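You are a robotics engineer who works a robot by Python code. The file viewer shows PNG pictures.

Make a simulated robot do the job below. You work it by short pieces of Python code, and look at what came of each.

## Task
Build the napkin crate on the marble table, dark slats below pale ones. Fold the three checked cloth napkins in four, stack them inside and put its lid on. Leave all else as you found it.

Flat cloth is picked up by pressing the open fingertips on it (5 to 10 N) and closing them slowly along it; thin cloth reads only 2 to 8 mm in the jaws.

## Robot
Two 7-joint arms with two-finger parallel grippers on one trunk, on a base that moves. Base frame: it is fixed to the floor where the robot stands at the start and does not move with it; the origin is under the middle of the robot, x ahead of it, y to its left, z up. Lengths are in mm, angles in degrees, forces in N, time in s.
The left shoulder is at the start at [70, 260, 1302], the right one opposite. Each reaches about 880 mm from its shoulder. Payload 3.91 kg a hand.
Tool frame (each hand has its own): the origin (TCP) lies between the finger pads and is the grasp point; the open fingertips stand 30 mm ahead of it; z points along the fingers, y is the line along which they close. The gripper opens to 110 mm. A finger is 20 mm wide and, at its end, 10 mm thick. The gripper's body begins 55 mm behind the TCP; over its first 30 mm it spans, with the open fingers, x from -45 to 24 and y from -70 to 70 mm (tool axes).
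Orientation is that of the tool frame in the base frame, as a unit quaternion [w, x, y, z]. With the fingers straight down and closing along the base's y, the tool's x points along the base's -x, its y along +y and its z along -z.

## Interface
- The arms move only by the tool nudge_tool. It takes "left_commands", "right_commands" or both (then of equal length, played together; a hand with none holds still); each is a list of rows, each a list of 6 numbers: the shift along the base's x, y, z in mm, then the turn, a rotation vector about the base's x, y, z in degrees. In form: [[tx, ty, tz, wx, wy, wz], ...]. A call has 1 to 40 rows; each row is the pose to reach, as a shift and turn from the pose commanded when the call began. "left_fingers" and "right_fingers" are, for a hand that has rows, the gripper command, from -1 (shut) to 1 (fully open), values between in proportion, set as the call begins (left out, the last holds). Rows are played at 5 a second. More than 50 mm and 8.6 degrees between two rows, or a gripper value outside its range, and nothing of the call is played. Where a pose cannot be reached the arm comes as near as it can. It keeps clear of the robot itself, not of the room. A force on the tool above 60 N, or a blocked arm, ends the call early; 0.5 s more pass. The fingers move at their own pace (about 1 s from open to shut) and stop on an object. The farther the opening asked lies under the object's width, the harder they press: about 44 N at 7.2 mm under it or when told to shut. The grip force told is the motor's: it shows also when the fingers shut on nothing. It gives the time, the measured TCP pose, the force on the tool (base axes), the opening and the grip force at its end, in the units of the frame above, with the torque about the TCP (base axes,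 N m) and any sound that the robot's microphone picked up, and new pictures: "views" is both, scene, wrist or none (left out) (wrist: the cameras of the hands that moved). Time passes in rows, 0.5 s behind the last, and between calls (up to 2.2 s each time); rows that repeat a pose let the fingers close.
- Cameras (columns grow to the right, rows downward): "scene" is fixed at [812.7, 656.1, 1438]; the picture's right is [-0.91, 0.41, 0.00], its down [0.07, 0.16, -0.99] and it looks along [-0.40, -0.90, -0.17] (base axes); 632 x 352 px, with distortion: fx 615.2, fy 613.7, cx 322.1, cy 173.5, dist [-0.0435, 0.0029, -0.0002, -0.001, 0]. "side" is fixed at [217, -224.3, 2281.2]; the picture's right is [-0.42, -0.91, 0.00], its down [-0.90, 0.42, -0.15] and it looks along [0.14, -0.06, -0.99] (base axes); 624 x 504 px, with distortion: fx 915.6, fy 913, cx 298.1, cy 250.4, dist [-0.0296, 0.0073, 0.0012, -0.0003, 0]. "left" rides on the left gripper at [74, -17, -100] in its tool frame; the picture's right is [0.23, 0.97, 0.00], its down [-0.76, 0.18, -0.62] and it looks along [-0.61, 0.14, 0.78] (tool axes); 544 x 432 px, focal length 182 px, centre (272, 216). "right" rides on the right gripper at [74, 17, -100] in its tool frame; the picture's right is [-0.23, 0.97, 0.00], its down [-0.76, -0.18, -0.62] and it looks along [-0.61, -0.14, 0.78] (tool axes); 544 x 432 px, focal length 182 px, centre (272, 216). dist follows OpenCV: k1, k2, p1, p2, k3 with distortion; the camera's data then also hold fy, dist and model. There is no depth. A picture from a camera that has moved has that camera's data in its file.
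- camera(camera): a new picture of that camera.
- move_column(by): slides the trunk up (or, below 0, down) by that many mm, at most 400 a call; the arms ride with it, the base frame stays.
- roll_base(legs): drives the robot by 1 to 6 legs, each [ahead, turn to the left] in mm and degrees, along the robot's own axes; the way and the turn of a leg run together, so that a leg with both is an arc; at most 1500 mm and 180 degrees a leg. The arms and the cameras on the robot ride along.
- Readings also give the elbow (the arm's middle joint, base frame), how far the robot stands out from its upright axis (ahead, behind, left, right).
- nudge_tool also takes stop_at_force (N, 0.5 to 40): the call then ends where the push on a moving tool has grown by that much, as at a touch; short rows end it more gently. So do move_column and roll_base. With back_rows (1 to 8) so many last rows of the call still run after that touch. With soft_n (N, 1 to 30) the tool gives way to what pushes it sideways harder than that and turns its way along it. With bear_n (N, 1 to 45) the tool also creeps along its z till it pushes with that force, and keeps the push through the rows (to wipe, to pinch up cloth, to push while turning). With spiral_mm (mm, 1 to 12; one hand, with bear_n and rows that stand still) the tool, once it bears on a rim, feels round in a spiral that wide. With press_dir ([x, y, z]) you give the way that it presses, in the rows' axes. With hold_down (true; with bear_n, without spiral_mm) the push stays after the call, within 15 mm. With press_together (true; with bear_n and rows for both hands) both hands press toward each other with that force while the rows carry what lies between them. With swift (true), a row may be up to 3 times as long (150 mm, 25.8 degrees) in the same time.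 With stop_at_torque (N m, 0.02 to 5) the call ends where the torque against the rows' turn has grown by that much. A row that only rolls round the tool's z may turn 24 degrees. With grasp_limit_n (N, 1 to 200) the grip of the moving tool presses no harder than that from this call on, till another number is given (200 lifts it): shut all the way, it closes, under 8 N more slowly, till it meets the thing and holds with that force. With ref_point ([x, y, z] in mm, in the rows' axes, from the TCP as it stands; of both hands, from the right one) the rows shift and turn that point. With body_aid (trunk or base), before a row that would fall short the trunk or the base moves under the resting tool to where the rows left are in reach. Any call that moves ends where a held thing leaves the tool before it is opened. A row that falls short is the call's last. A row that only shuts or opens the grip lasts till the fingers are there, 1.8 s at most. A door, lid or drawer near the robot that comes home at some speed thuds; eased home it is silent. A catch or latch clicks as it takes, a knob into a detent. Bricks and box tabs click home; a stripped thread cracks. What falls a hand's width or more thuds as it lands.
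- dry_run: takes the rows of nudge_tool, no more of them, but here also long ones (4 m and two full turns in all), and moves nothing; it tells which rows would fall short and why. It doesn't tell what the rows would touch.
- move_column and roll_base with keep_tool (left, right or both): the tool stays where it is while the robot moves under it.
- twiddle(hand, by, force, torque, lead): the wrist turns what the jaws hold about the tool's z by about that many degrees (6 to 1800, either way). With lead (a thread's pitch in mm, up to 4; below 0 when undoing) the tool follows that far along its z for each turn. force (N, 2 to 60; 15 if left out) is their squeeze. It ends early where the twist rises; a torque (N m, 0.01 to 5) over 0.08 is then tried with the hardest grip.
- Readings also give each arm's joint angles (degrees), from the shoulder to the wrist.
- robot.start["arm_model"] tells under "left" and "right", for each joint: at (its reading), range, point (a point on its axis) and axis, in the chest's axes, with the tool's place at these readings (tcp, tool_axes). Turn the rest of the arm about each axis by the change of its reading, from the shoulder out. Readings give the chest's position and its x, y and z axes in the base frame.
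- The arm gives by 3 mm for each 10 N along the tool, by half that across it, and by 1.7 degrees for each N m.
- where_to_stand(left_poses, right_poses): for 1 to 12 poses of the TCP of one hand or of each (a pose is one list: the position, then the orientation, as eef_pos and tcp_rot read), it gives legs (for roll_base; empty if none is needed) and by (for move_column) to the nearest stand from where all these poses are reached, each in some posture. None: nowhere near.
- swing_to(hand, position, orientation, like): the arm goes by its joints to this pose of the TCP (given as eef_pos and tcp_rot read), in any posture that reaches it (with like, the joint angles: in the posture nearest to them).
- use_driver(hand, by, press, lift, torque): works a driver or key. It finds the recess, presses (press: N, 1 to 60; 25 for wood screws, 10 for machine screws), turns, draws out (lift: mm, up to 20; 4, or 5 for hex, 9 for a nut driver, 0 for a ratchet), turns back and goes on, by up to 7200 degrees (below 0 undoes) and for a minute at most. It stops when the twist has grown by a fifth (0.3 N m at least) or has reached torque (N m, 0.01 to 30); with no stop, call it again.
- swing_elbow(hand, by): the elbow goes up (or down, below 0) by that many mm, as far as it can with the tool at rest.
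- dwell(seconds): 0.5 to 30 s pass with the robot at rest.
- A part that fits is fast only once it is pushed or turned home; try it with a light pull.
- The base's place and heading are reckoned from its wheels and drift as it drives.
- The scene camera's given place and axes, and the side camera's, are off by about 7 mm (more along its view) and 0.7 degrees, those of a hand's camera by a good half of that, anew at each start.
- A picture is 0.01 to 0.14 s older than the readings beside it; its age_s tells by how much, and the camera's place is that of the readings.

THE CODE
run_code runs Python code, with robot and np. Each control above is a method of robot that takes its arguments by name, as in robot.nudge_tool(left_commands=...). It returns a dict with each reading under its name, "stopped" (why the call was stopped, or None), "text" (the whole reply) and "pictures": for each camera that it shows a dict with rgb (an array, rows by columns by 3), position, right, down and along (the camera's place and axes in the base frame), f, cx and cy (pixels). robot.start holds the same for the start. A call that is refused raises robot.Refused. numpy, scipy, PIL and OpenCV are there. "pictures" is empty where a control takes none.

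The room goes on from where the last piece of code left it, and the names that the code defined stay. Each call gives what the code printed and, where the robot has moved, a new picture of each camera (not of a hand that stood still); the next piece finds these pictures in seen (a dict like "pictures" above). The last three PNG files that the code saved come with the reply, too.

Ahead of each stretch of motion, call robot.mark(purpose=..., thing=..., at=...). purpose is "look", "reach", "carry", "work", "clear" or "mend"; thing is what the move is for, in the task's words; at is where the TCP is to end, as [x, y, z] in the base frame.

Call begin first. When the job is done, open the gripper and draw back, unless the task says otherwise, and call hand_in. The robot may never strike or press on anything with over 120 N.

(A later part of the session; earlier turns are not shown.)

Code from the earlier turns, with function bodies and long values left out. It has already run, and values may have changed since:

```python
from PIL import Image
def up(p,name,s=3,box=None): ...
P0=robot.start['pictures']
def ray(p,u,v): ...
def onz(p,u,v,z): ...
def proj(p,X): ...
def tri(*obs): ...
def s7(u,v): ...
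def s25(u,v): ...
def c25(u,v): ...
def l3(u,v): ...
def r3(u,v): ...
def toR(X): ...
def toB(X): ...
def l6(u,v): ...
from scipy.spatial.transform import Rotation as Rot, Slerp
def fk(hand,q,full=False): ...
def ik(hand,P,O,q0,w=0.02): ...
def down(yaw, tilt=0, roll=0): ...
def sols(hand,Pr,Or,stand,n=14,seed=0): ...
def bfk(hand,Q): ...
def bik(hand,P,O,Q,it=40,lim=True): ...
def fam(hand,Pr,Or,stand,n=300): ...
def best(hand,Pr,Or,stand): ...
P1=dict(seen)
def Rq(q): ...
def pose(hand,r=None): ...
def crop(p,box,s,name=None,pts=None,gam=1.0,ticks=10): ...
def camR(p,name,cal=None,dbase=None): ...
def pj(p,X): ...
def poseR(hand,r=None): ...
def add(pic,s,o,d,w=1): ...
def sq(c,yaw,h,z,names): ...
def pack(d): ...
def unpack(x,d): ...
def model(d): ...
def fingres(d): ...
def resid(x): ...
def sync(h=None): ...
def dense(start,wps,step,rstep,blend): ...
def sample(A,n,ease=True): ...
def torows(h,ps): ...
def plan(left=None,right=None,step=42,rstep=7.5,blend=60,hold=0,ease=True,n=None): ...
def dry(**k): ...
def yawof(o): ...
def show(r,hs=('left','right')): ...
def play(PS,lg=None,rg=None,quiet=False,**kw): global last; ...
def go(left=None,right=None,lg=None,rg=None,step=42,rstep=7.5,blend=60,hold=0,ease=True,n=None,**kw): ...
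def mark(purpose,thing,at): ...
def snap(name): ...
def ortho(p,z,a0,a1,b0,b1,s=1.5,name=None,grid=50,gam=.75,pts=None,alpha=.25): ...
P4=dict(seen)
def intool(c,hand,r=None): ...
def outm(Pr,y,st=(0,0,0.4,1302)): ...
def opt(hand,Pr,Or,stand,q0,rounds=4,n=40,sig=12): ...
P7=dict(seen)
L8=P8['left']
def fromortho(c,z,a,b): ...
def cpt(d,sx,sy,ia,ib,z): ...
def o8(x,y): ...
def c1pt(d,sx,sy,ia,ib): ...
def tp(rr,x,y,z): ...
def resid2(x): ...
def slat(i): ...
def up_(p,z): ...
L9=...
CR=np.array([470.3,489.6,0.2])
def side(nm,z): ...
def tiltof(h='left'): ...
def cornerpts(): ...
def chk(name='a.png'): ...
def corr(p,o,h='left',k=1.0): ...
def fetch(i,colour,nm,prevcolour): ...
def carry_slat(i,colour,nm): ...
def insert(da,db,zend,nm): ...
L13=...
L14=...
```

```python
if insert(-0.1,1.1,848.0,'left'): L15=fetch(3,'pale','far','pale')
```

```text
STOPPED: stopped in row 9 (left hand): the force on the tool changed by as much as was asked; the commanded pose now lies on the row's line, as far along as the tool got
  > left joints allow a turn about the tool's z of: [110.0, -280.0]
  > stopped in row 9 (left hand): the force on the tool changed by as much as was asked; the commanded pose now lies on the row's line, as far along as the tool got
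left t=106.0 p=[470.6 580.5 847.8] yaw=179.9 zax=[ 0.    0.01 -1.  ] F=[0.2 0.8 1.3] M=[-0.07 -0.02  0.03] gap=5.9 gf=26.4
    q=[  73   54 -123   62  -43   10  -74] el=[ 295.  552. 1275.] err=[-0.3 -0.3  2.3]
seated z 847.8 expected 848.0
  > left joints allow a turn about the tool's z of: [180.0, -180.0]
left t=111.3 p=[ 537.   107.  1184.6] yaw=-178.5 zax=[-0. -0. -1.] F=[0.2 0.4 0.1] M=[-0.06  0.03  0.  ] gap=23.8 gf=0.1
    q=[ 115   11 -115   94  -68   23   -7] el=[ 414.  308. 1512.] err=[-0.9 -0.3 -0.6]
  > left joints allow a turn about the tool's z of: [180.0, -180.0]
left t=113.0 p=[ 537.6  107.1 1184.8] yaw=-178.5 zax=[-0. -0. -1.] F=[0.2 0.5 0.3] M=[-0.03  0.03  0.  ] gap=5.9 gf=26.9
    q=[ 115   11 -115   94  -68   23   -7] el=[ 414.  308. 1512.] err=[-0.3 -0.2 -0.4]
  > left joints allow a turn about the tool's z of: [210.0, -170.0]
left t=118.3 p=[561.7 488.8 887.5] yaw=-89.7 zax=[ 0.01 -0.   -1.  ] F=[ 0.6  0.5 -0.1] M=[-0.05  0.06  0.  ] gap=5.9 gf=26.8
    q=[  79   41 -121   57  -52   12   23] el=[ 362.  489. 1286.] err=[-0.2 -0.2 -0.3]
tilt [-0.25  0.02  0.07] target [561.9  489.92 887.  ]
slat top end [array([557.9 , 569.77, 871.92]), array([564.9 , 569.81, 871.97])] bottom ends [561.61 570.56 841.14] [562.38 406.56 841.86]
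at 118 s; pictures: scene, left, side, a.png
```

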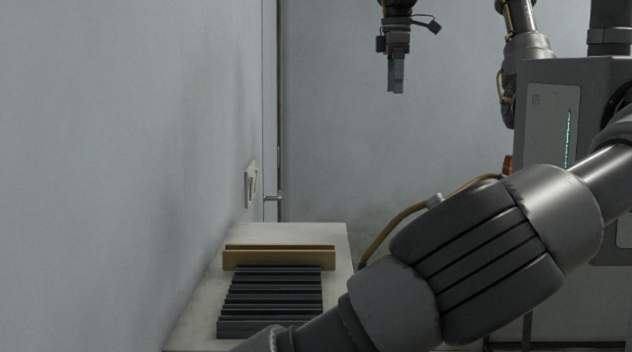

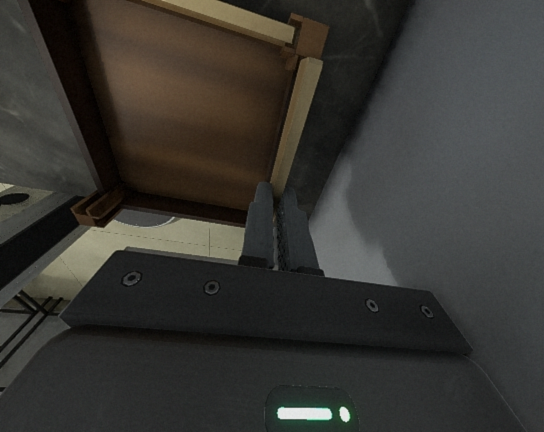

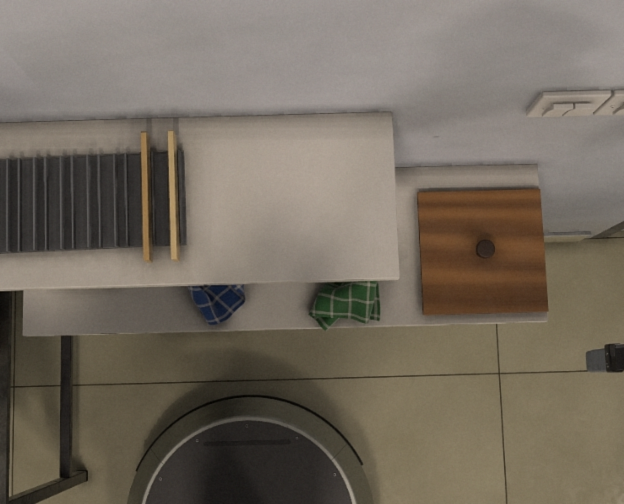

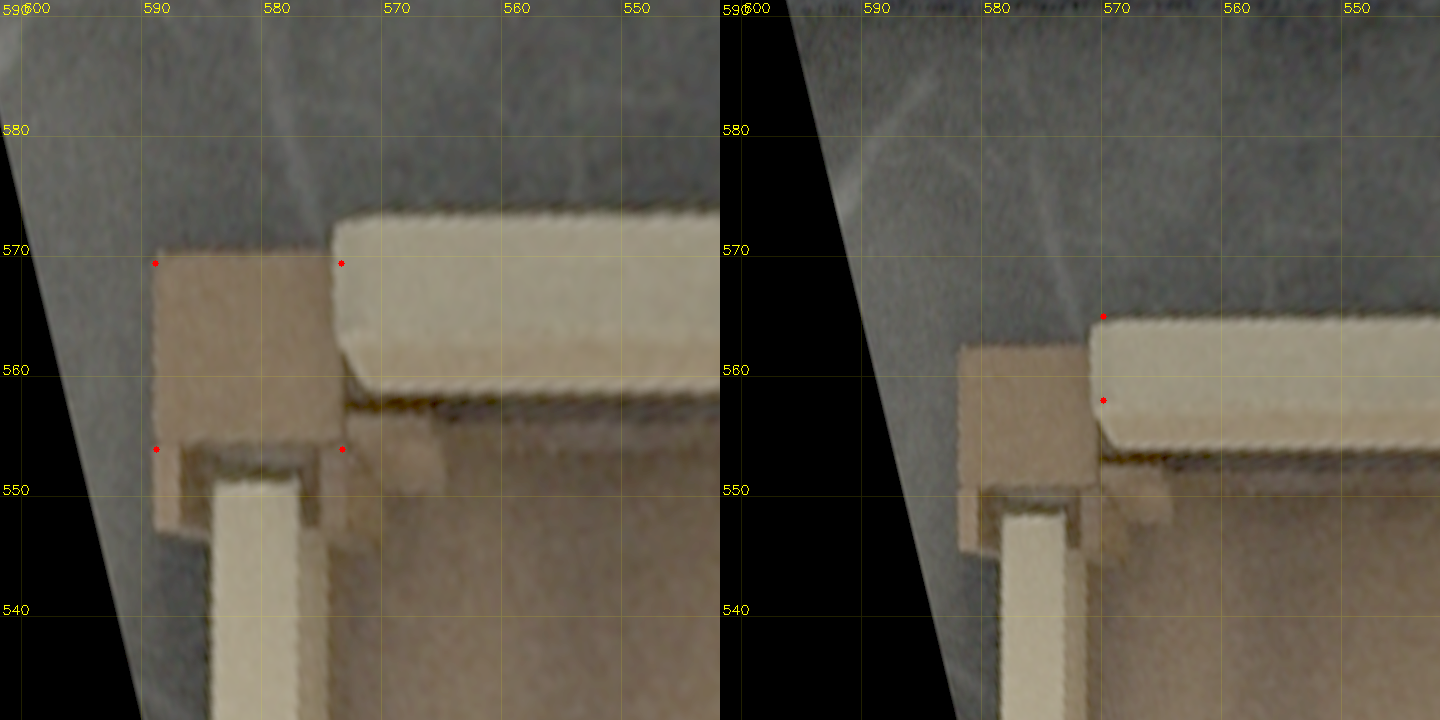

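```python
if insert(0.9,0.3,848.0,'far'): L16=fetch(2,'pale','right','pale')
```

```text
STOPPED: stopped in row 9 (left hand): the force on the tool changed by as much as was asked; the commanded pose now lies on the row's line, as far along as the tool got
  > left joints allow a turn about the tool's z of: [210.0, -360.0]
  > stopped in row 9 (left hand): the force on the tool changed by as much as was asked; the commanded pose now lies on the row's line, as far along as the tool got
left t=120.9 p=[562.4 489.2 847.8] yaw=-89.7 zax=[ 0.01 -0.   -1.  ] F=[0.5 0.2 1.1] M=[-0.06  0.09  0.01] gap=5.9 gf=27.4
    q=[  73   37 -121   48  -48   15   21] el=[ 367.  469. 1254.] err=[-0.4 -0.   2.3]
seated z 847.8 expected 848.0
  > left joints allow a turn about the tool's z of: [180.0, -180.0]
left t=127.0 p=[ 539.    72.9 1185.1] yaw=-178.5 zax=[ 0.01  0.01 -1.  ] F=[ 0.3  0.6 -0.3] M=[-0.07  0.03  0.  ] gap=23.8 gf=0.1
    q=[ 116    6 -116   91  -66   25   -4] el=[ 415.  272. 1517.] err=[ 0.2 -0.6 -0.1]
  > left joints allow a turn about the tool's z of: [180.0, -180.0]
left t=128.9 p=[ 538.7   73.6 1185.1] yaw=-178.5 zax=[ 0.01  0.01 -1.  ] F=[ 0.5  0.2 -0.1] M=[-0.03  0.06  0.01] gap=5.9 gf=27.3
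    q=[ 116    6 -116   91  -66   25   -4] el=[ 415.  273. 1517.] err=[-0.1  0.1 -0.1]
  > left joints allow a turn about the tool's z of: [130.0, -230.0]
left t=133.5 p=[471.4 397.9 887.4] yaw=-179.6 zax=[ 0.01  0.   -1.  ] F=[0.3 0.3 0.1] M=[-0.04  0.02  0.  ] gap=5.9 gf=26.9
    q=[  82   47 -123   93  -51   -8  -45] el=[ 337.  522. 1303.] err=[-0.2  0.4 -0.4]
tilt [ 0.01 -0.18  0.25] target [471.12 398.5  887.  ]
slat top end [array([552.65, 402.01, 873.03]), array([552.7 , 395.01, 873.03])] bottom ends [553.89 398.53 842.24] [389.9  397.25 840.57]
at 133 s; pictures: scene, left, side, a.png
```

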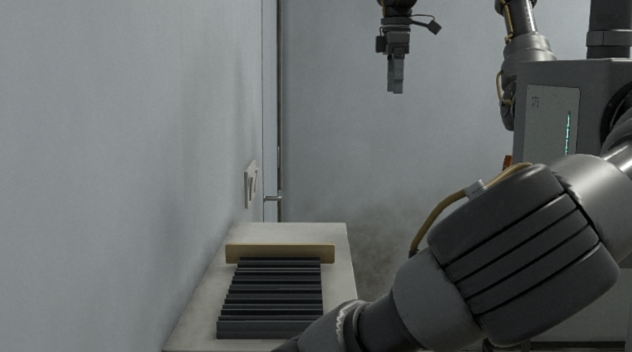

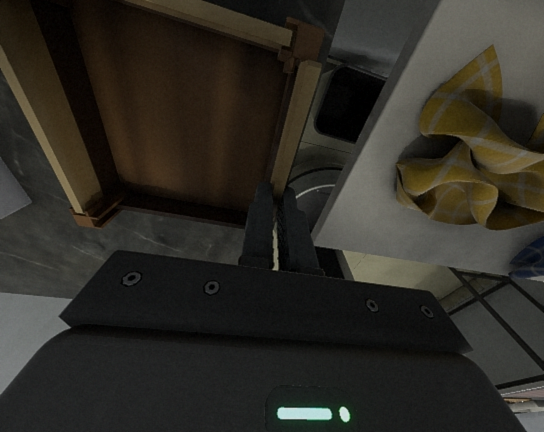

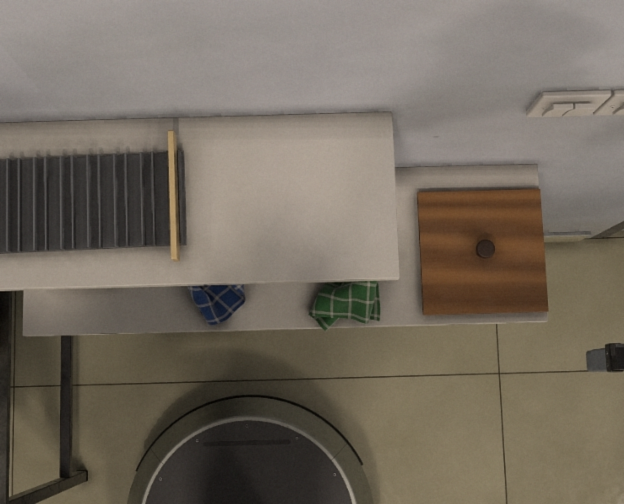

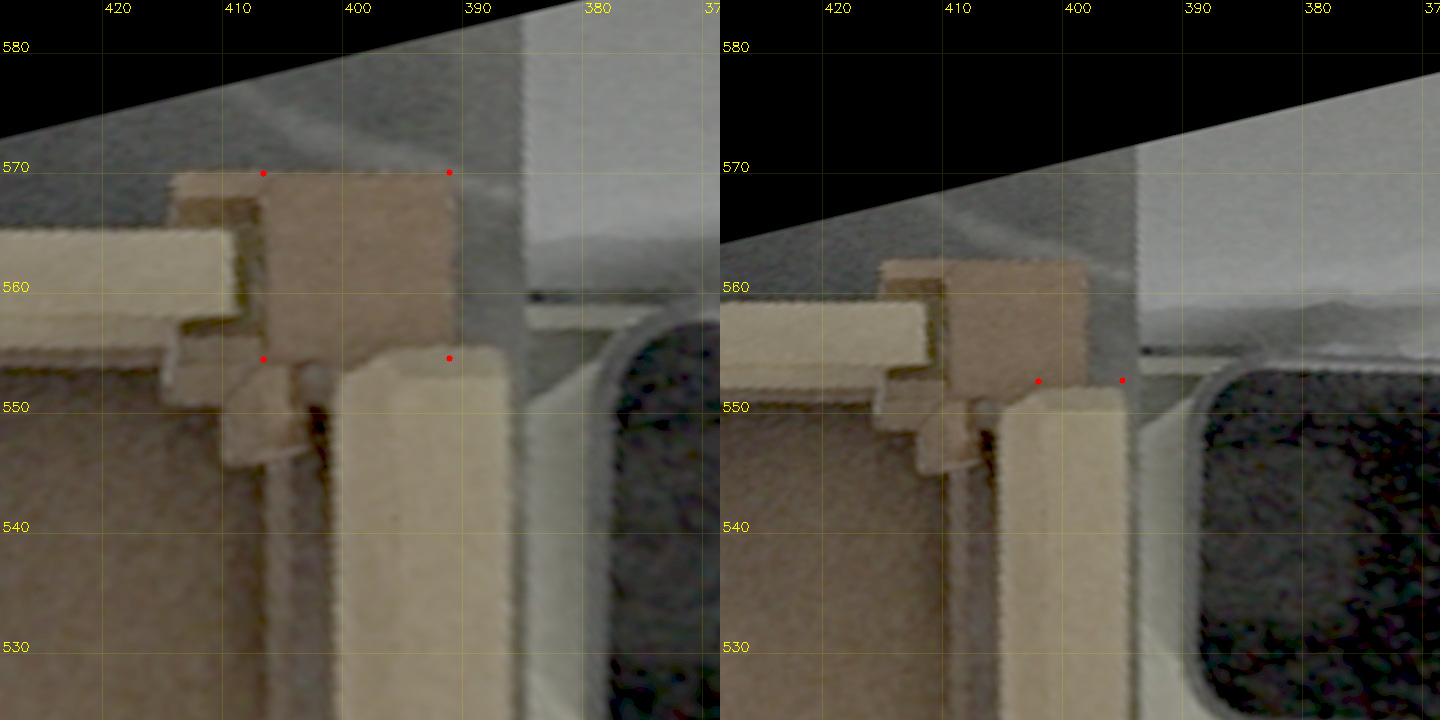

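```python
if insert(0.1,0.5,848.0,'right'): L17=fetch(1,'pale','near','pale')
```

```text
> left joints allow a turn about the tool's z of: [130.0, -240.0]
left t=135.8 p=[471.6 398.4 847.5] yaw=180.0 zax=[ 0.01  0.   -1.  ] F=[-0.2  1.4  5.2] M=[-0.03 -0.01  0.07] gap=5.9 gf=27.1
    q=[  76   44 -123   86  -47   -7  -49] el=[ 343.  509. 1275.] err=[-0.1  0.4  2. ]
seated z 847.5 expected 848.0
  > left joints allow a turn about the tool's z of: [180.0, -180.0]
left t=142.3 p=[ 539.8   40.  1185.6] yaw=-178.4 zax=[ 0.  0. -1.] F=[ 0.4  0.1 -0.3] M=[-0.01  0.05  0.  ] gap=23.8 gf=0.0
    q=[ 115    2 -114   86  -69   26   -4] el=[ 417.  245. 1507.] err=[0.1 0.4 0.4]
  > left joints allow a turn about the tool's z of: [180.0, -180.0]
left t=144.4 p=[ 539.5   39.1 1185.2] yaw=-178.4 zax=[ 0.  0. -1.] F=[1.  0.7 0.3] M=[-0.03  0.11 -0.01] gap=5.9 gf=27.5
    q=[ 115    1 -114   86  -69   26   -4] el=[ 418.  244. 1506.] err=[-0.2 -0.5  0. ]
  > left joints allow a turn about the tool's z of: [210.0, -140.0]
left t=149.9 p=[379.3 488.  887.7] yaw=-89.8 zax=[ 0.    0.01 -1.  ] F=[ 0.5  0.1 -0.1] M=[-0.01  0.07  0.  ] gap=5.9 gf=27.2
    q=[  78   66 -121  101  -50  -13   32] el=[ 239.  595. 1307.] err=[-0.4 -0.3 -0.1]
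tilt [ 0.35  0.31 -0.02] target [379.7  489.28 887.  ]
slat top end [array([375.56, 569.19, 872.99]), array([382.56, 569.22, 873.  ])] bottom ends [379.11 570.29 842.2 ] [379.62 406.3  841.2 ]
at 150 s; pictures: scene, left, side, a.png
```

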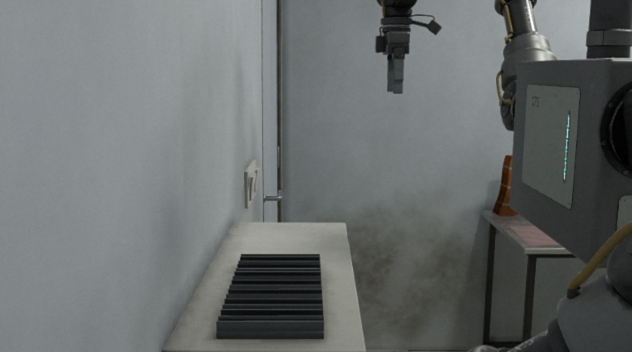

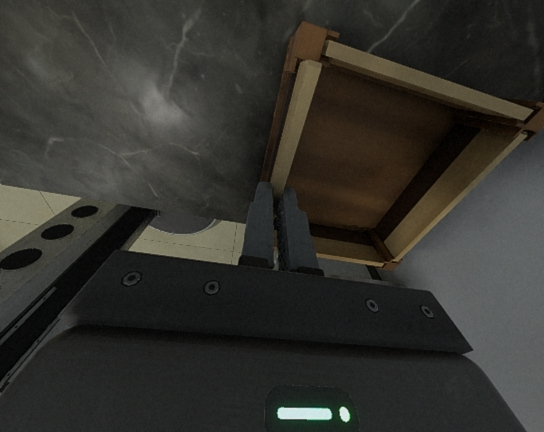

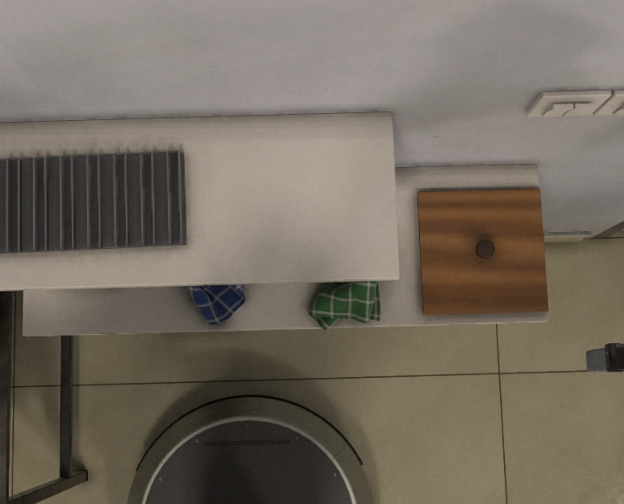

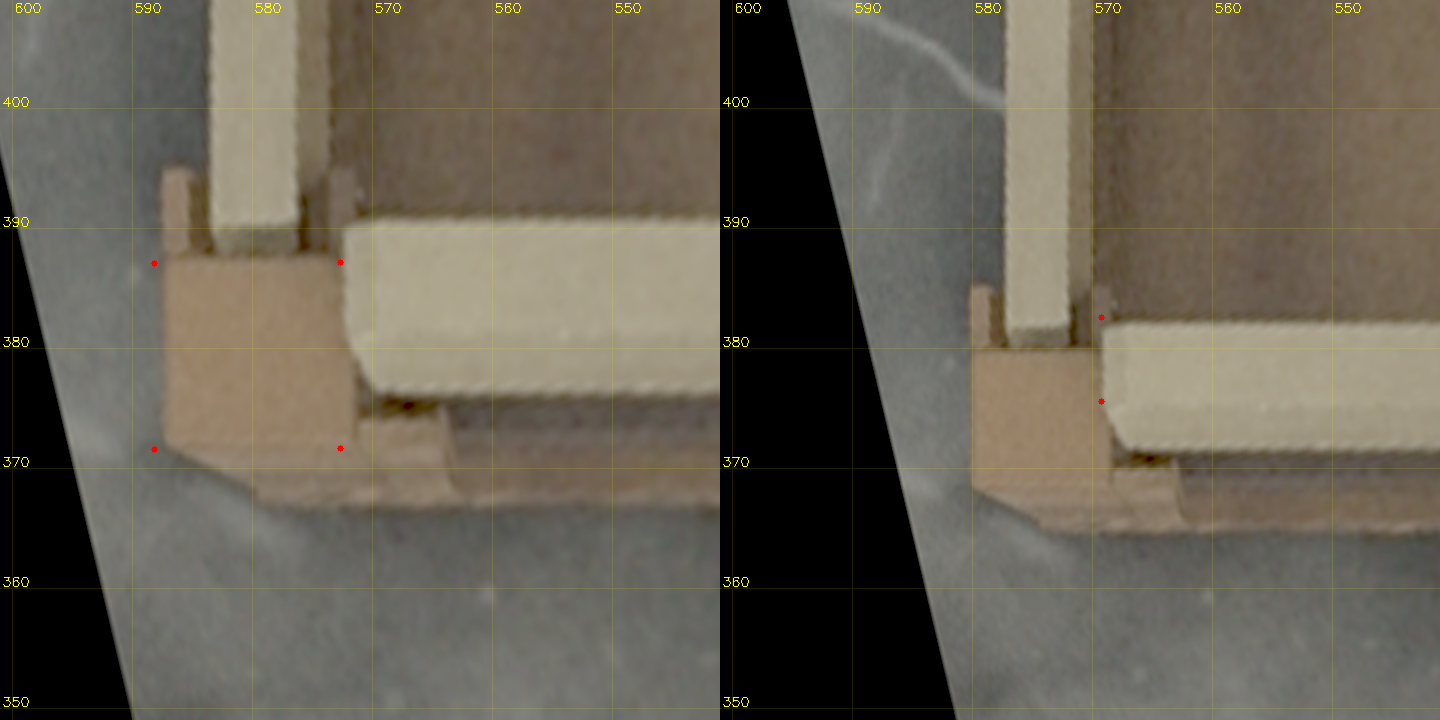

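```python
ok=insert(1.1,0.6,848.0,'near')
a=ortho(L8,835,400,650,-60,330,3.5,None,50,gam=.55);Image.fromarray(a).save('a.png')
crop(L16,(380,20,544,290),5,'b.png',gam=.55)
R1=camR(P1['right'],'right');ortho(R1,835,380,660,-330,330,2.5,'c.png',50)
```

```text
STOPPED: stopped in row 9 (left hand): the force on the tool changed by as much as was asked; the commanded pose now lies on the row's line, as far along as the tool got
  > left joints allow a turn about the tool's z of: [210.0, -150.0]
  > stopped in row 9 (left hand): the force on the tool changed by as much as was asked; the commanded pose now lies on the row's line, as far along as the tool got
left t=152.6 p=[381.2 488.6 848.2] yaw=-89.8 zax=[-0. -0. -1.] F=[ 0.1 -0.1 -0.2] M=[0.02 0.06 0.03] gap=5.9 gf=27.3
    q=[  72   62 -121   95  -44  -12   30] el=[ 250.  585. 1284.] err=[ 0.4 -0.3  2.7]
seated z 848.2 expected 848.0
at 153 s; pictures: scene, left, side, a.png, b.png, c.png
```

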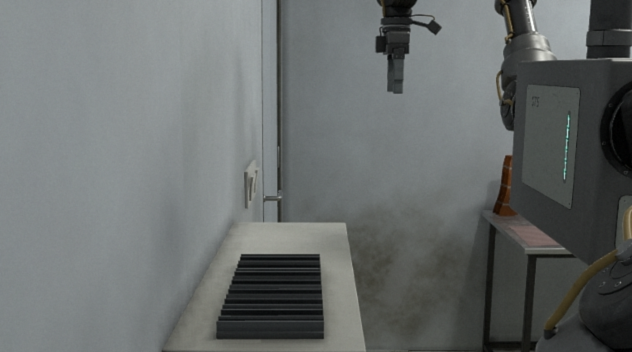

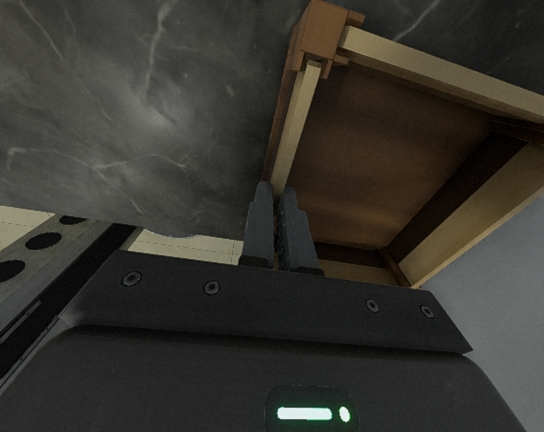

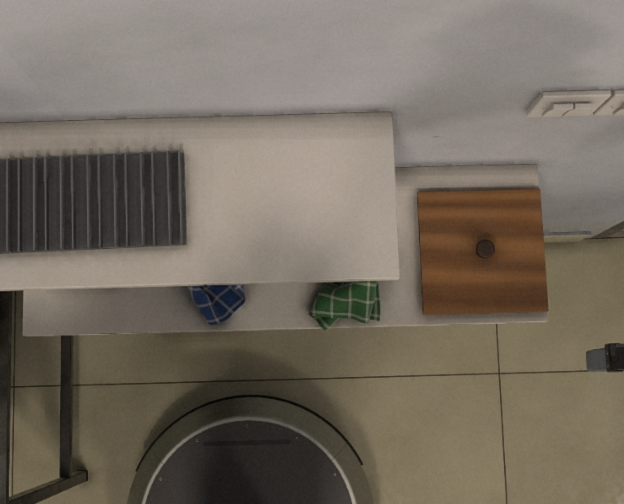

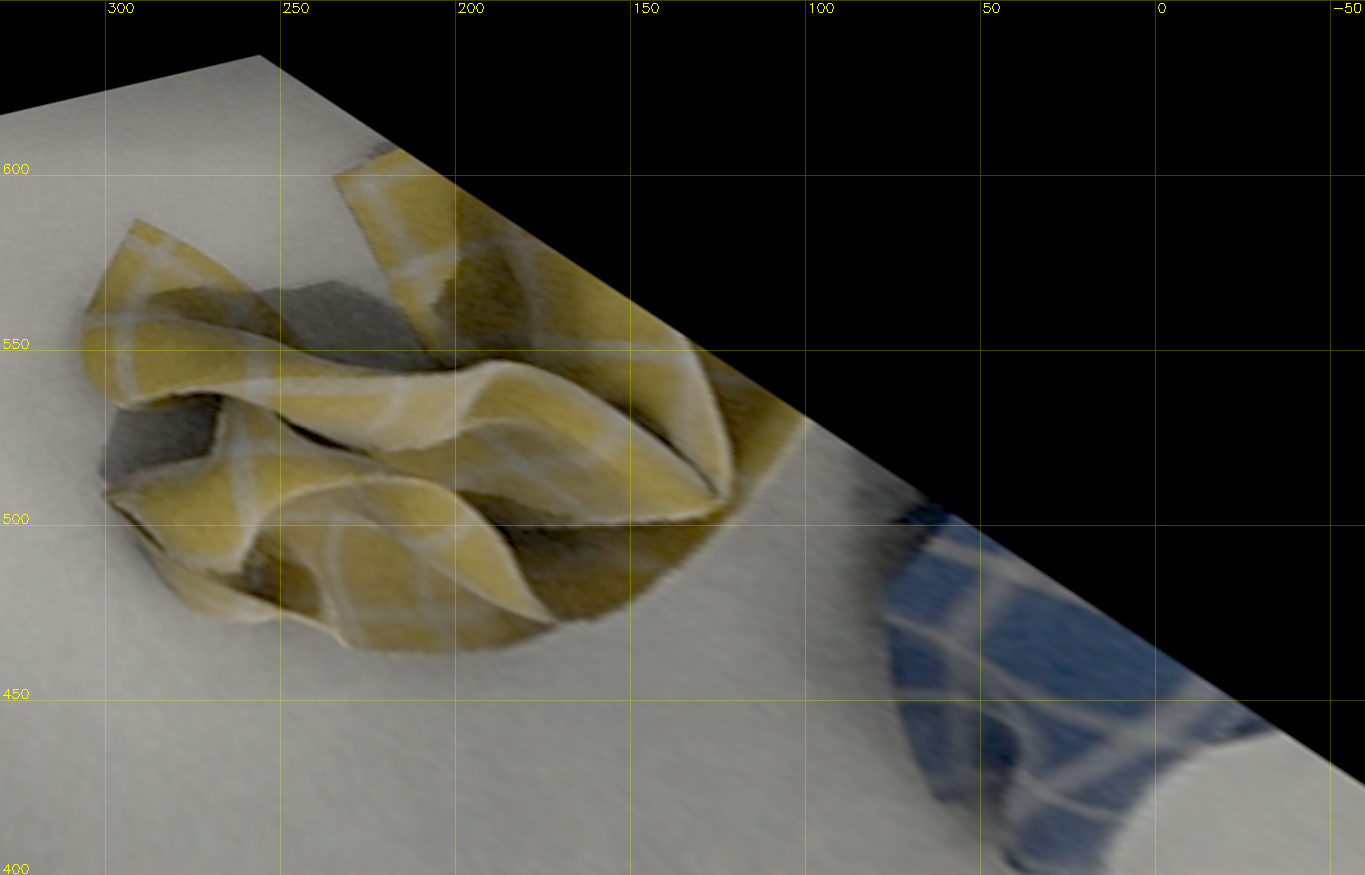

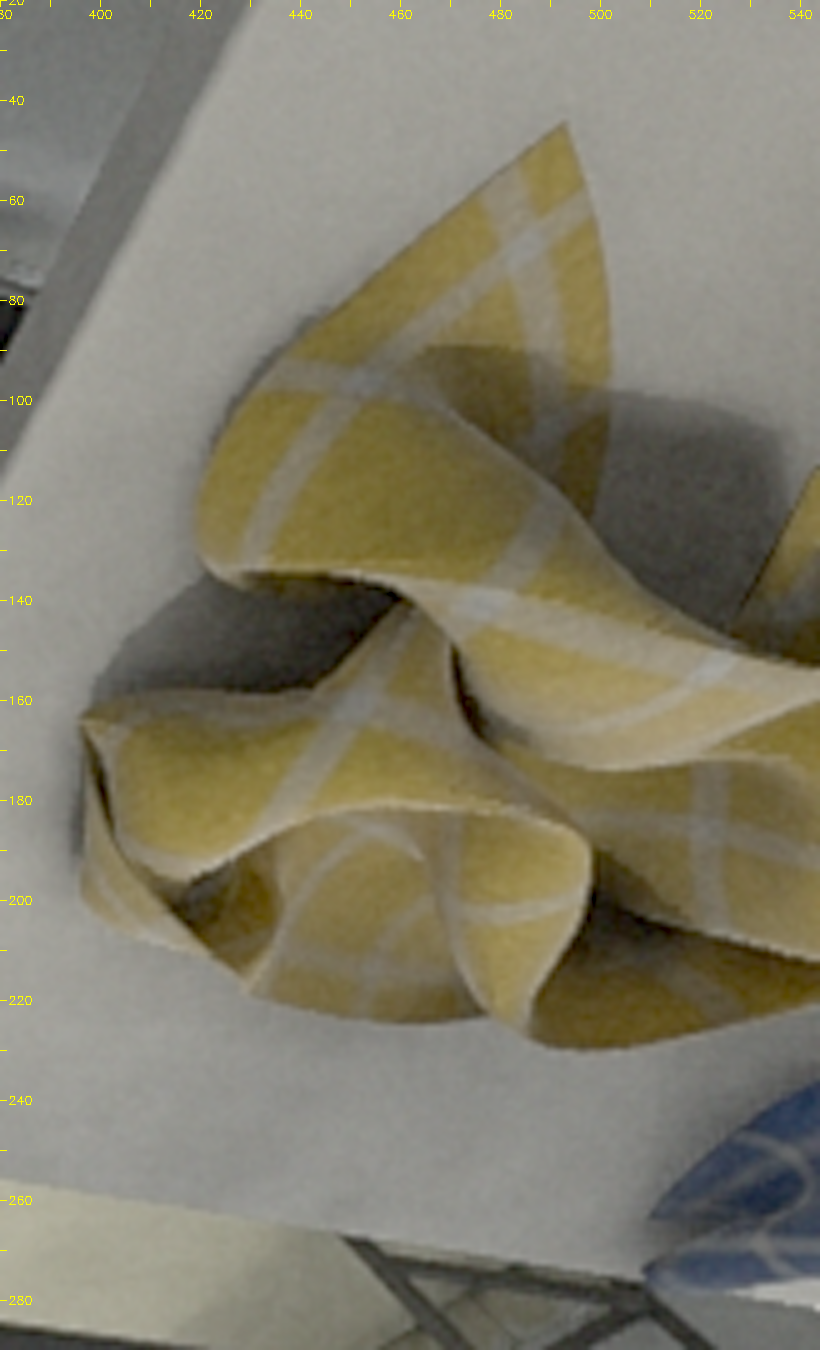

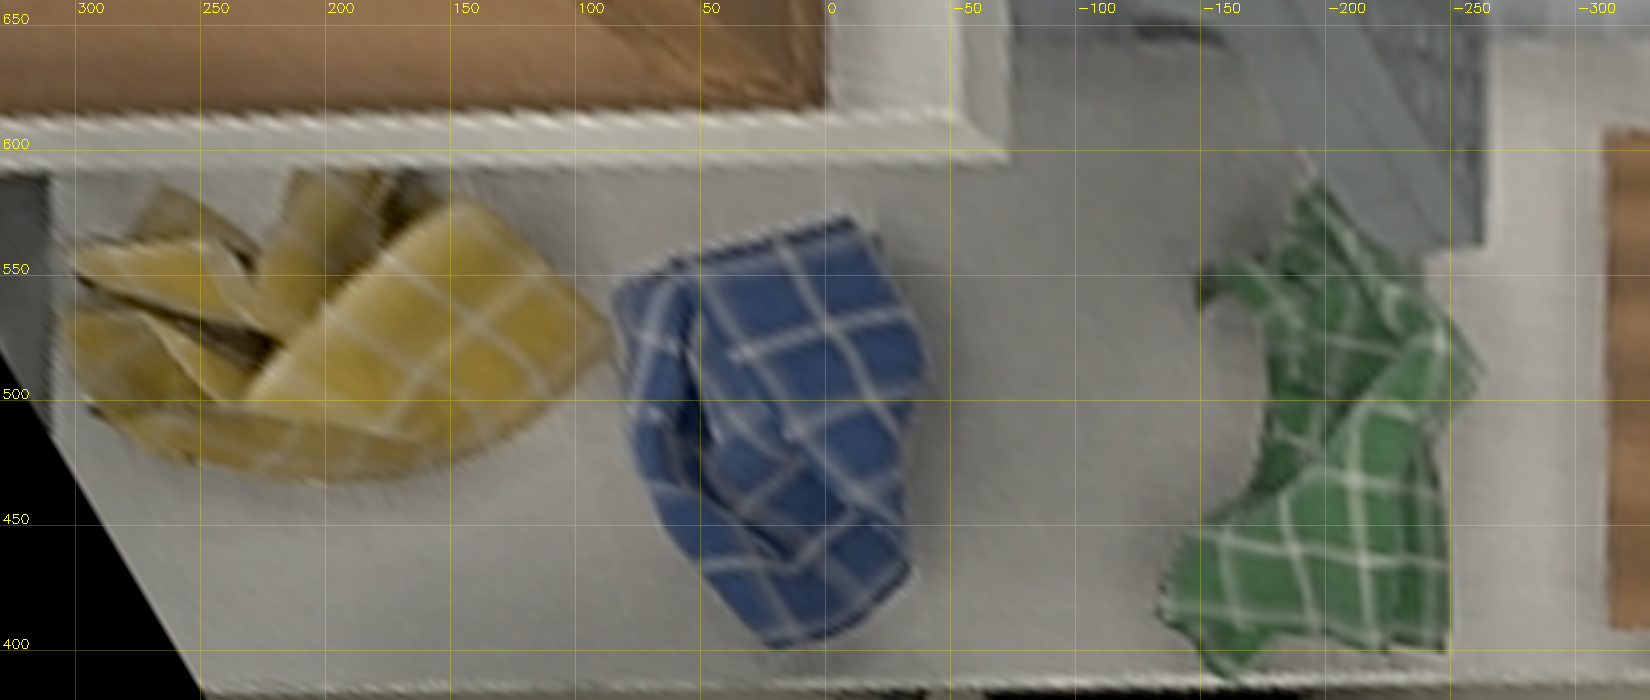

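```python
L9c=L9;ims=[ortho(c,0,-1200,700,-900,1500,.33,None,200,gam=.6) for c in (camR(P0['left'],'left'),L9,camR(P4['left'],'left'),L13)]
Image.fromarray(np.vstack([np.hstack(ims[:2]),np.hstack(ims[2:])])).save('a.png')
ortho(L9,762.4,0,680,300,1200,1.7,'b.png',50,gam=.6)
ortho(L14,762.4,250,650,560,1000,3,'c.png',50,gam=.6)
Sx=camR(P7['side'],'side');print('leg',onz(Sx,86,476,0),onz(Sx,62,481,100))
```

```text
leg [ 95.1  409.28   0.  ] [ 93.57 442.21 100.  ]
at 153 s; pictures: a.png, b.png, c.png
```

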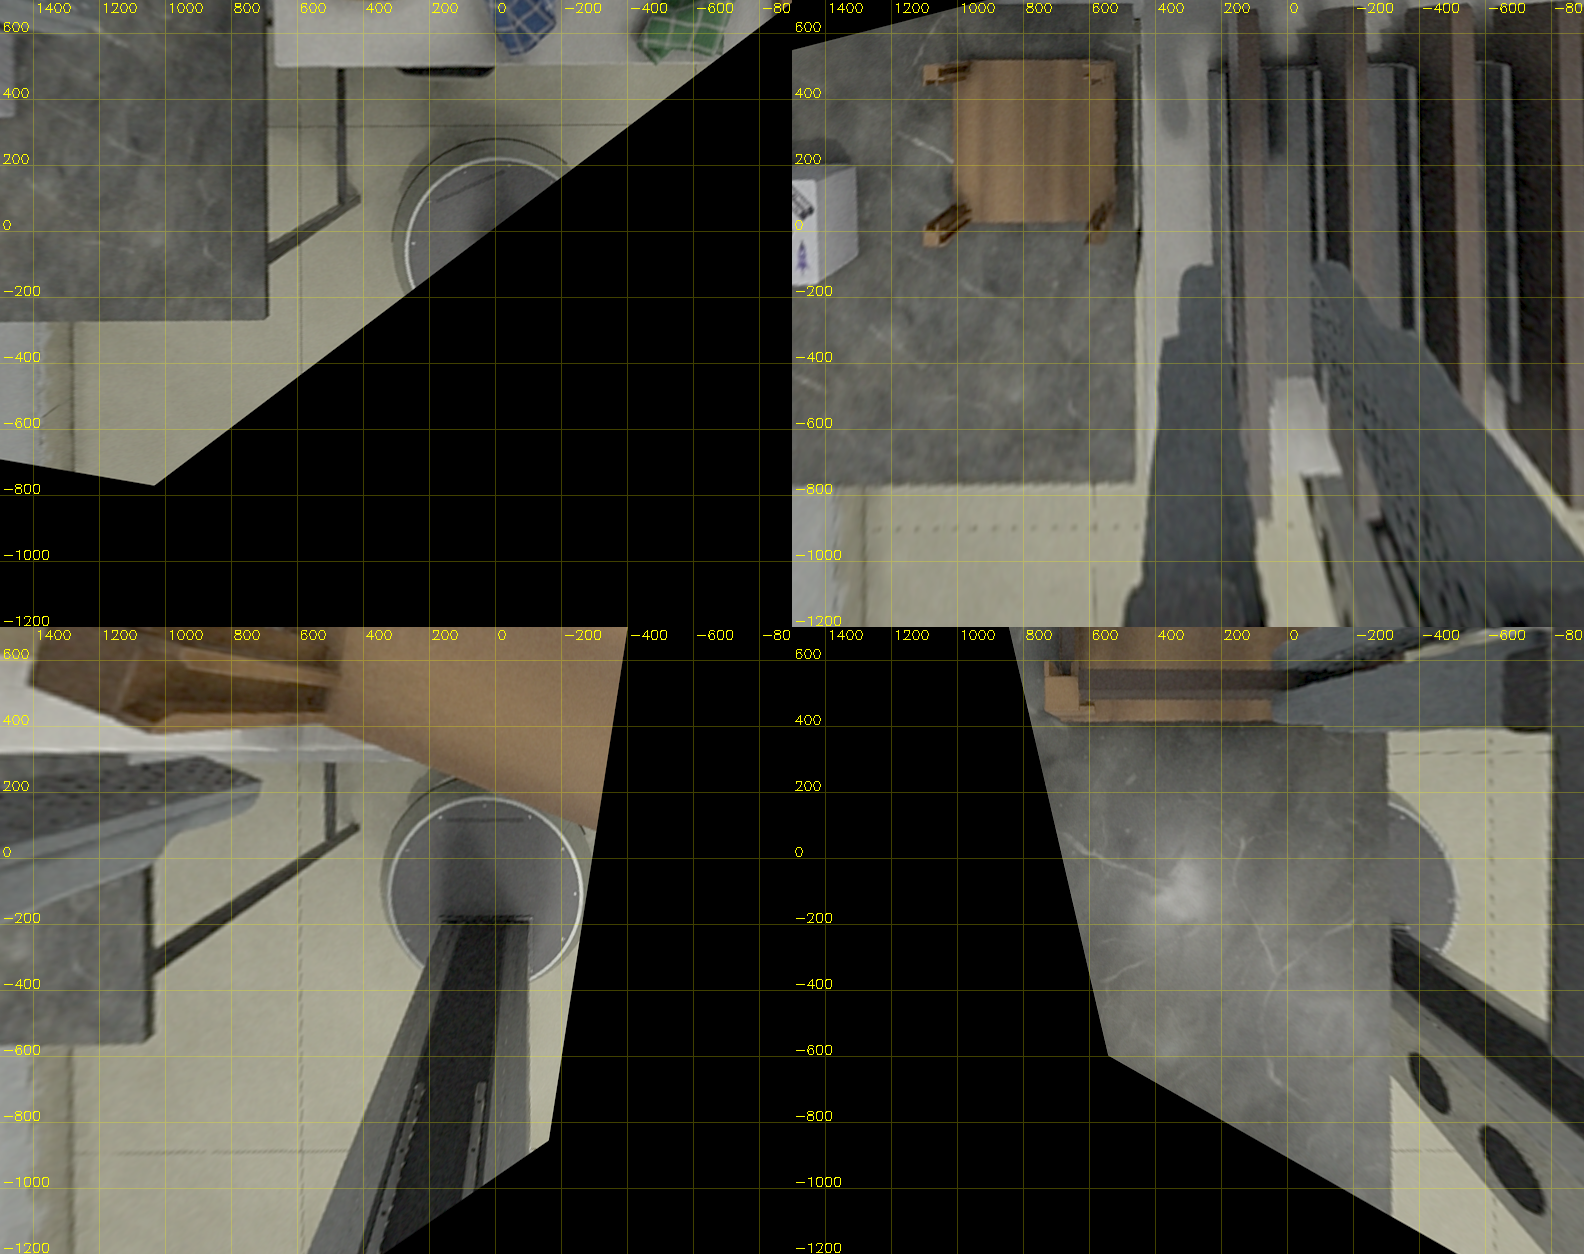

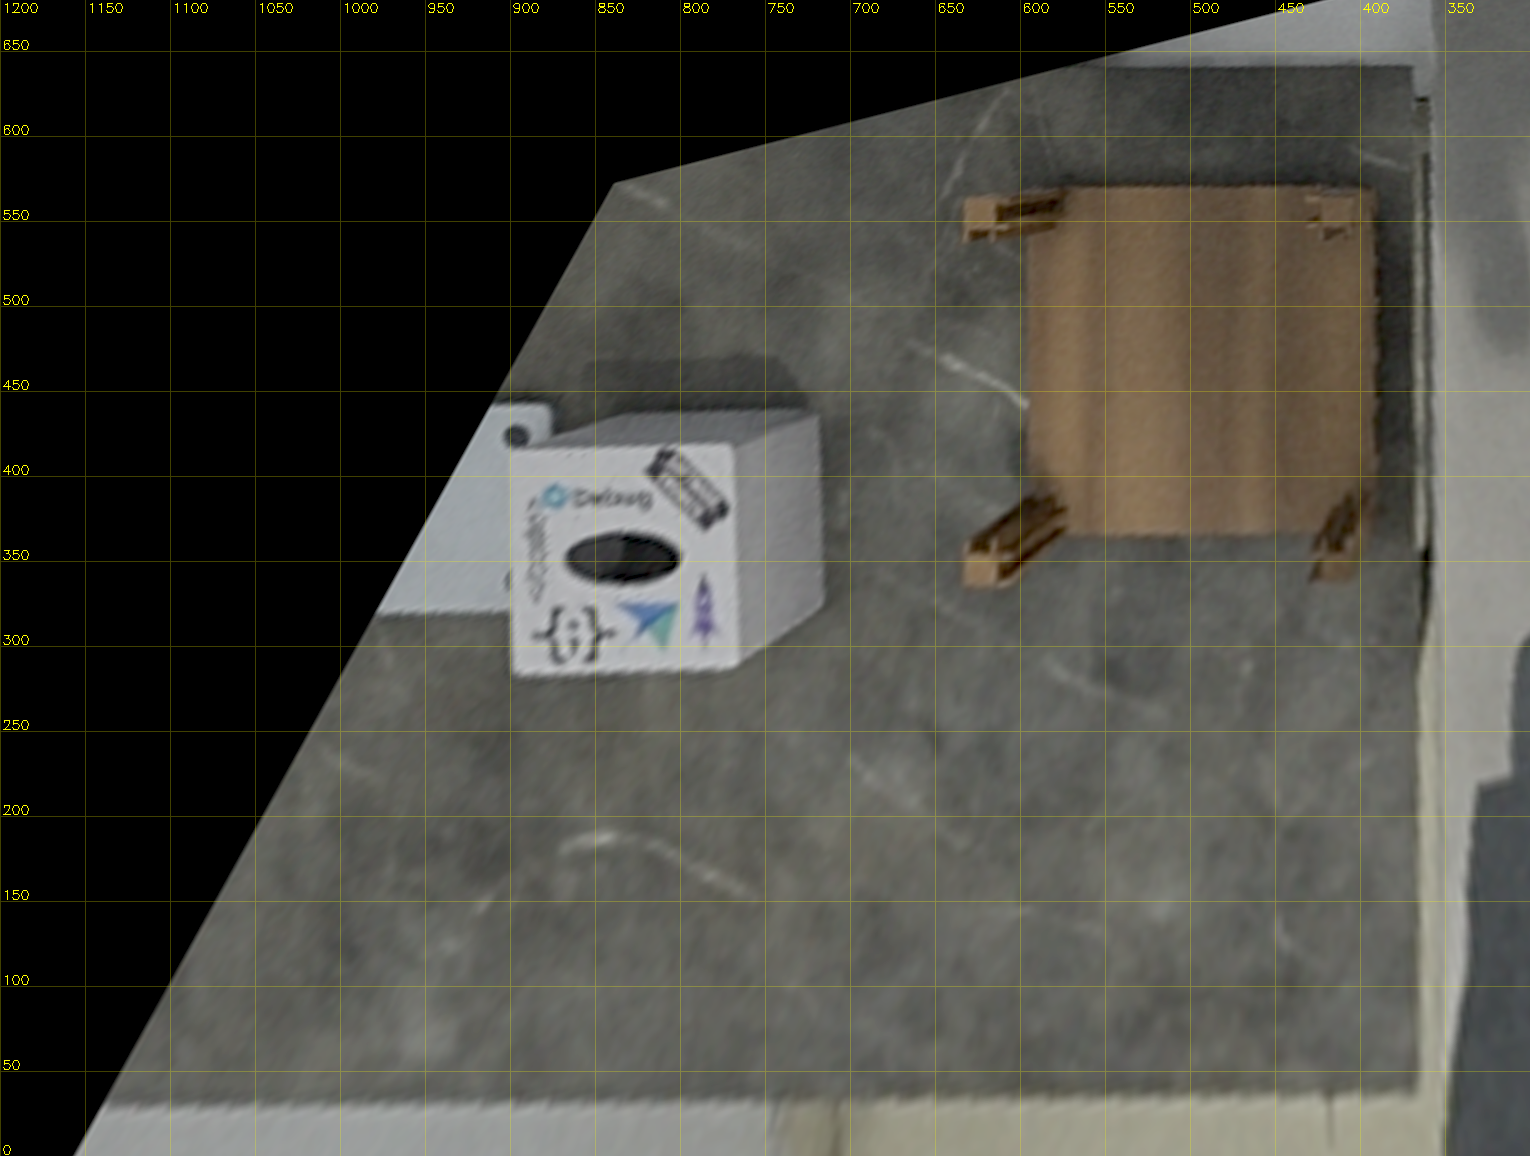

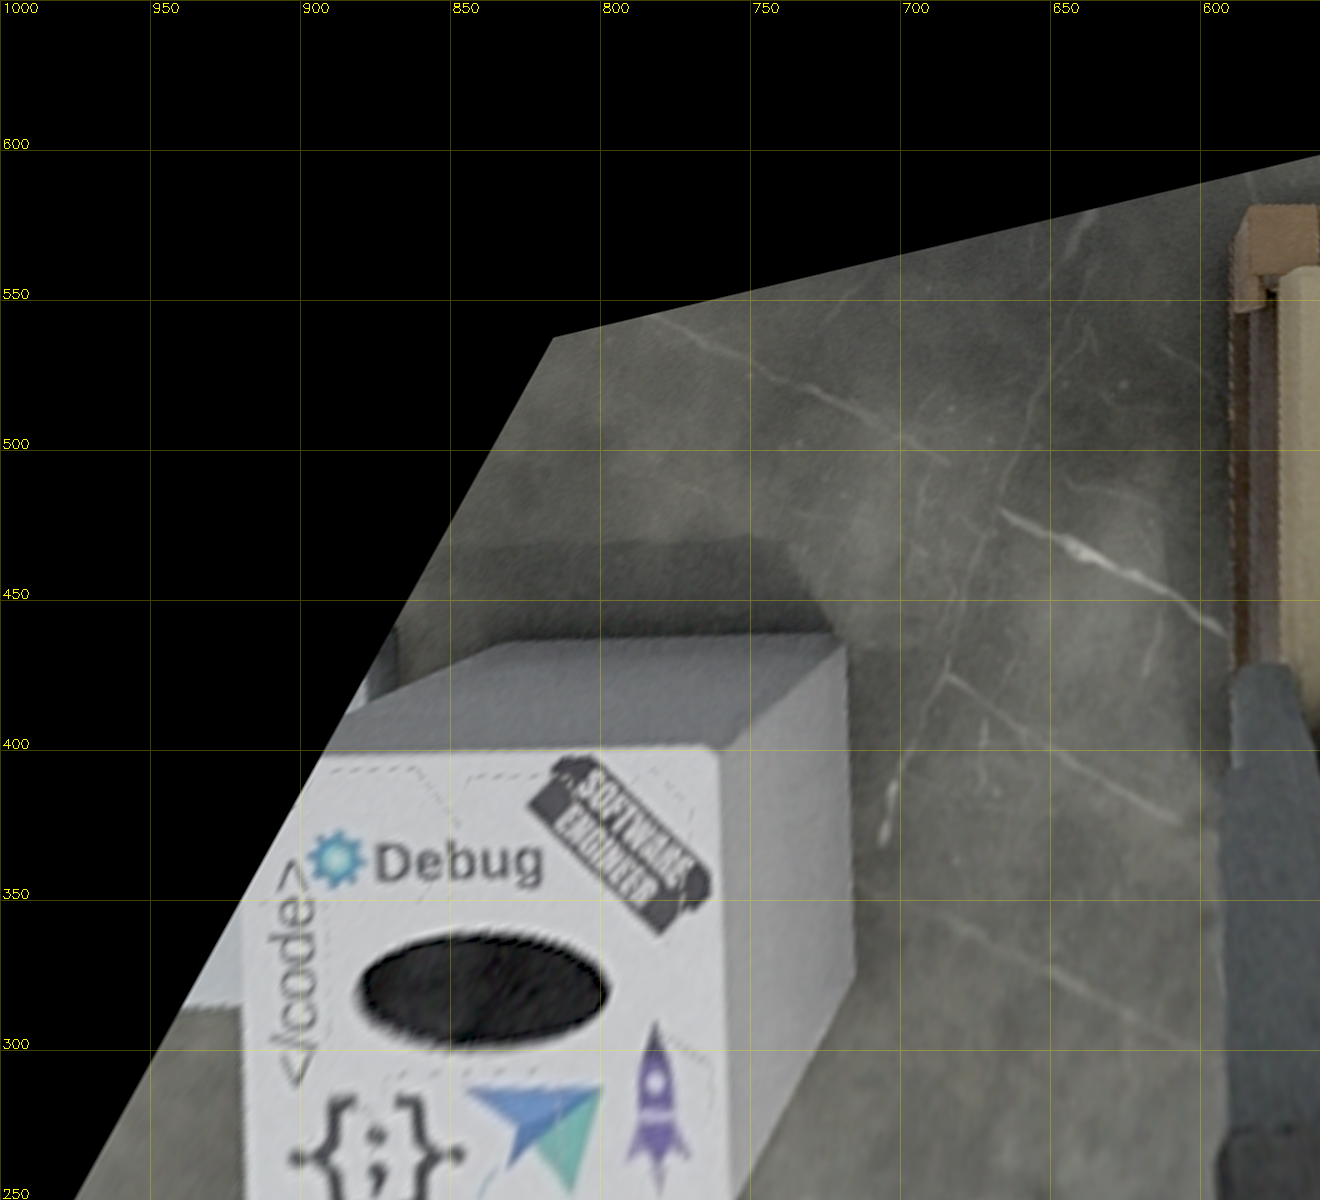

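```python
def ori(zd,xh):
    z=np.array(zd,float);z/=np.linalg.norm(z);x=np.array(xh,float);x-=z*(x@z);x/=np.linalg.norm(x);return np.stack([x,np.cross(z,x),z],1)
def dirv(az,tilt):  # tilt 0 = down, 90 = level ; az 0 = +a, 90 = +b
    a,t=np.radians([az,tilt]);return np.array([np.sin(t)*np.cos(a),np.sin(t)*np.sin(a),-np.cos(t)])
BOXES={'upper':([428,-245,1112],[652,314,1150]),'lower':([389,-514,800],[652,326,824]),'wall':([650,-2000,0],[800,2000,3000]),'lwall':([-2000,1283,0],[800,1400,3000]),'table':([35,365,730],[645,1280,762.4]),'crate':([371,390,762],[570,589,833]),'box':([322,714,762],[440,834,840])}
def bdist(X,bx):
    lo,hi=np.array(bx[0]),np.array(bx[1]);return np.linalg.norm(np.maximum(np.maximum(lo-X,X-hi),0),axis=-1)
def armspheres(hand,Q,stand):
    a,b,h,z=stand;Rh=Rot.from_euler('z',h,degrees=True).as_matrix();P,O,pts,_=bfk(hand,np.atleast_2d(Q))
    S=[];Rr=[];sg=-1 if hand=='left' else 1
    for i,j,r in((1,3,66),(3,4,56),(4,5,58)):
        for t in(0,.25,.5,.75,1): S.append(pts[:,i]*(1-t)+pts[:,j]*t);Rr.append(r)
    for v,r in(([0,0,-135],40),([-10,30,-80],36),([-10,-30,-80],36),([76,17*sg,-105],20)):
        S.append(P+O@np.array(v,float));Rr.append(r)
    return np.stack(S,1)@Rh.T+[a,b,z],np.array(Rr)
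def clear(hand,Q,stand,who=False):
    S,Rr=armspheres(hand,Q,stand);d={k:(bdist(S,bx)-Rr).min(1) for k,bx in BOXES.items()}
    a,b,h,z=stand;Rh=Rot.from_euler('z',h,degrees=True).as_matrix();Sc_=(S-[a,b,z])@Rh
    d['self']=np.minimum((bdist(Sc_[:,3:],([-130,-175,-225],[135,175,45]))-Rr[3:]).min(1),(bdist(Sc_[:,3:],([-200,-105,-1300],[-60,105,0]))-Rr[3:]).min(1))
    if who: return {k:int(v.min()) for k,v in d.items() if v.min()<60}
    return np.min(list(d.values()),0)
def fams(hand,Pr,Or,stand,n=260,minc=15):
    Q,el,mg=fam(hand,Pr,Or,stand,n);o={}
    if not len(Q): return o
    c=clear(hand,Q,stand);sg=1 if hand=='left' else -1
    for nm,sel in (('OUT',Q[:,2]*sg<-60),('DN',abs(Q[:,2])<=60),('IN',Q[:,2]*sg>60)):
        sel=sel&(c>minc)
        if sel.any(): i=np.where(sel)[0][mg[sel].argmax()];o[nm]=(int(mg[i]),Q[i].round().astype(int),el[i].round().astype(int),int(c[i]))
    return o
def short(o): return ' '.join(f"{k}{v[0]}(q7 {v[1][6]})" for k,v in o.items()) or '--'
def tests(st):
    print('STAND',st)
    for t in (0,35):
      for nm,a,z in(('hang',40,1060),('far',325,830),('end',95,795)):
        print(' ',t,nm,'L',short(fams('left',(a,675,z),ori(dirv(0,t),[0,1,0]),st)),'| R',short(fams('right',(a,425,z),ori(dirv(0,t),[0,-1,0]),st)))
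    for nm,P in(('crate hi',(470,490,1120)),('crate lo',(470,430,805)),('crate lo2',(470,550,805))):
        print(' ',nm,'L',short(fams('left',P,down(180),st)),'| R',short(fams('right',P,down(180),st)))
    print('  blue',short(fams('right',(430,10,860),ori(dirv(-30,50),[0,0,1]),st)),'yellow',short(fams('right',(560,280,850),ori(dirv(-10,45),[0,0,1]),st)))
for st in [(-170,620,15,1300),(-250,560,0,1300),(-120,650,0,1300)]: tests(st)
```

```text
STAND (-170, 620, 15, 1300)
  0 hang L -- | R --
  0 far L OUT7(q7 46) DN2(q7 2) | R OUT4(q7 113) DN1(q7 -84) IN27(q7 74)
  0 end L OUT10(q7 98) DN7(q7 -50) | R OUT2(q7 -75) DN12(q7 -75) IN12(q7 105)
  35 hang L -- | R --
  35 far L OUT25(q7 -5) | R DN25(q7 -106) IN25(q7 57)
  35 end L OUT20(q7 20) | R DN14(q7 -98) IN7(q7 80)
  crate hi L -- | R OUT6(q7 34) IN17(q7 -18)
  crate lo L -- | R OUT14(q7 40) DN16(q7 -124) IN15(q7 -29)
  crate lo2 L -- | R OUT5(q7 53) DN21(q7 -117) IN26(q7 -28)
  blue OUT32(q7 89) DN60(q7 -72) IN60(q7 -58) yellow OUT16(q7 54) DN64(q7 -91) IN64(q7 -81)
STAND (-250, 560, 0, 1300)
  0 hang L -- | R --
  0 far L OUT25(q7 62) DN13(q7 -129) | R DN12(q7 -77) IN25(q7 61)
  0 end L OUT22(q7 94) DN7(q7 -64) | R DN7(q7 -68) IN23(q7 92)
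  35 hang L -- | R --
  35 far L OUT43(q7 13) DN42(q7 5) | R DN45(q7 7) IN44(q7 9)
  35 end L OUT25(q7 25) DN10(q7 -119) | R DN22(q7 -120) IN25(q7 53)
  crate hi L -- | R DN10(q7 -132)
  crate lo L -- | R --
  crate lo2 L -- | R --
  blue OUT21(q7 64) DN61(q7 -110) IN60(q7 -88) yellow OUT15(q7 54) DN23(q7 -146) IN19(q7 -105)
STAND (-120, 650, 0, 1300)
  0 hang L -- | R --
  0 far L OUT22(q7 87) DN2(q7 -84) | R DN2(q7 -86) IN26(q7 71)
  0 end L OUT11(q7 127) DN7(q7 -32) | R OUT0(q7 -79) DN13(q7 -80) IN13(q7 100)
  35 hang L -- | R --
  35 far L OUT26(q7 -8) | R DN26(q7 -101) IN27(q7 45)
  35 end L OUT5(q7 36) | R OUT0(q7 -96) DN14(q7 -97) IN10(q7 -96)
  crate hi L -- | R IN19(q7 -20)
  crate lo L -- | R OUT3(q7 33) DN20(q7 -124) IN25(q7 -40)
  crate lo2 L -- | R DN18(q7 -104) IN22(q7 -38)
  blue OUT26(q7 61) DN63(q7 -105) IN63(q7 -78) yellow OUT1(q7 62) DN62(q7 -96) IN64(q7 -79)
at 153 s; pictures: none, as the robot has not moved
```

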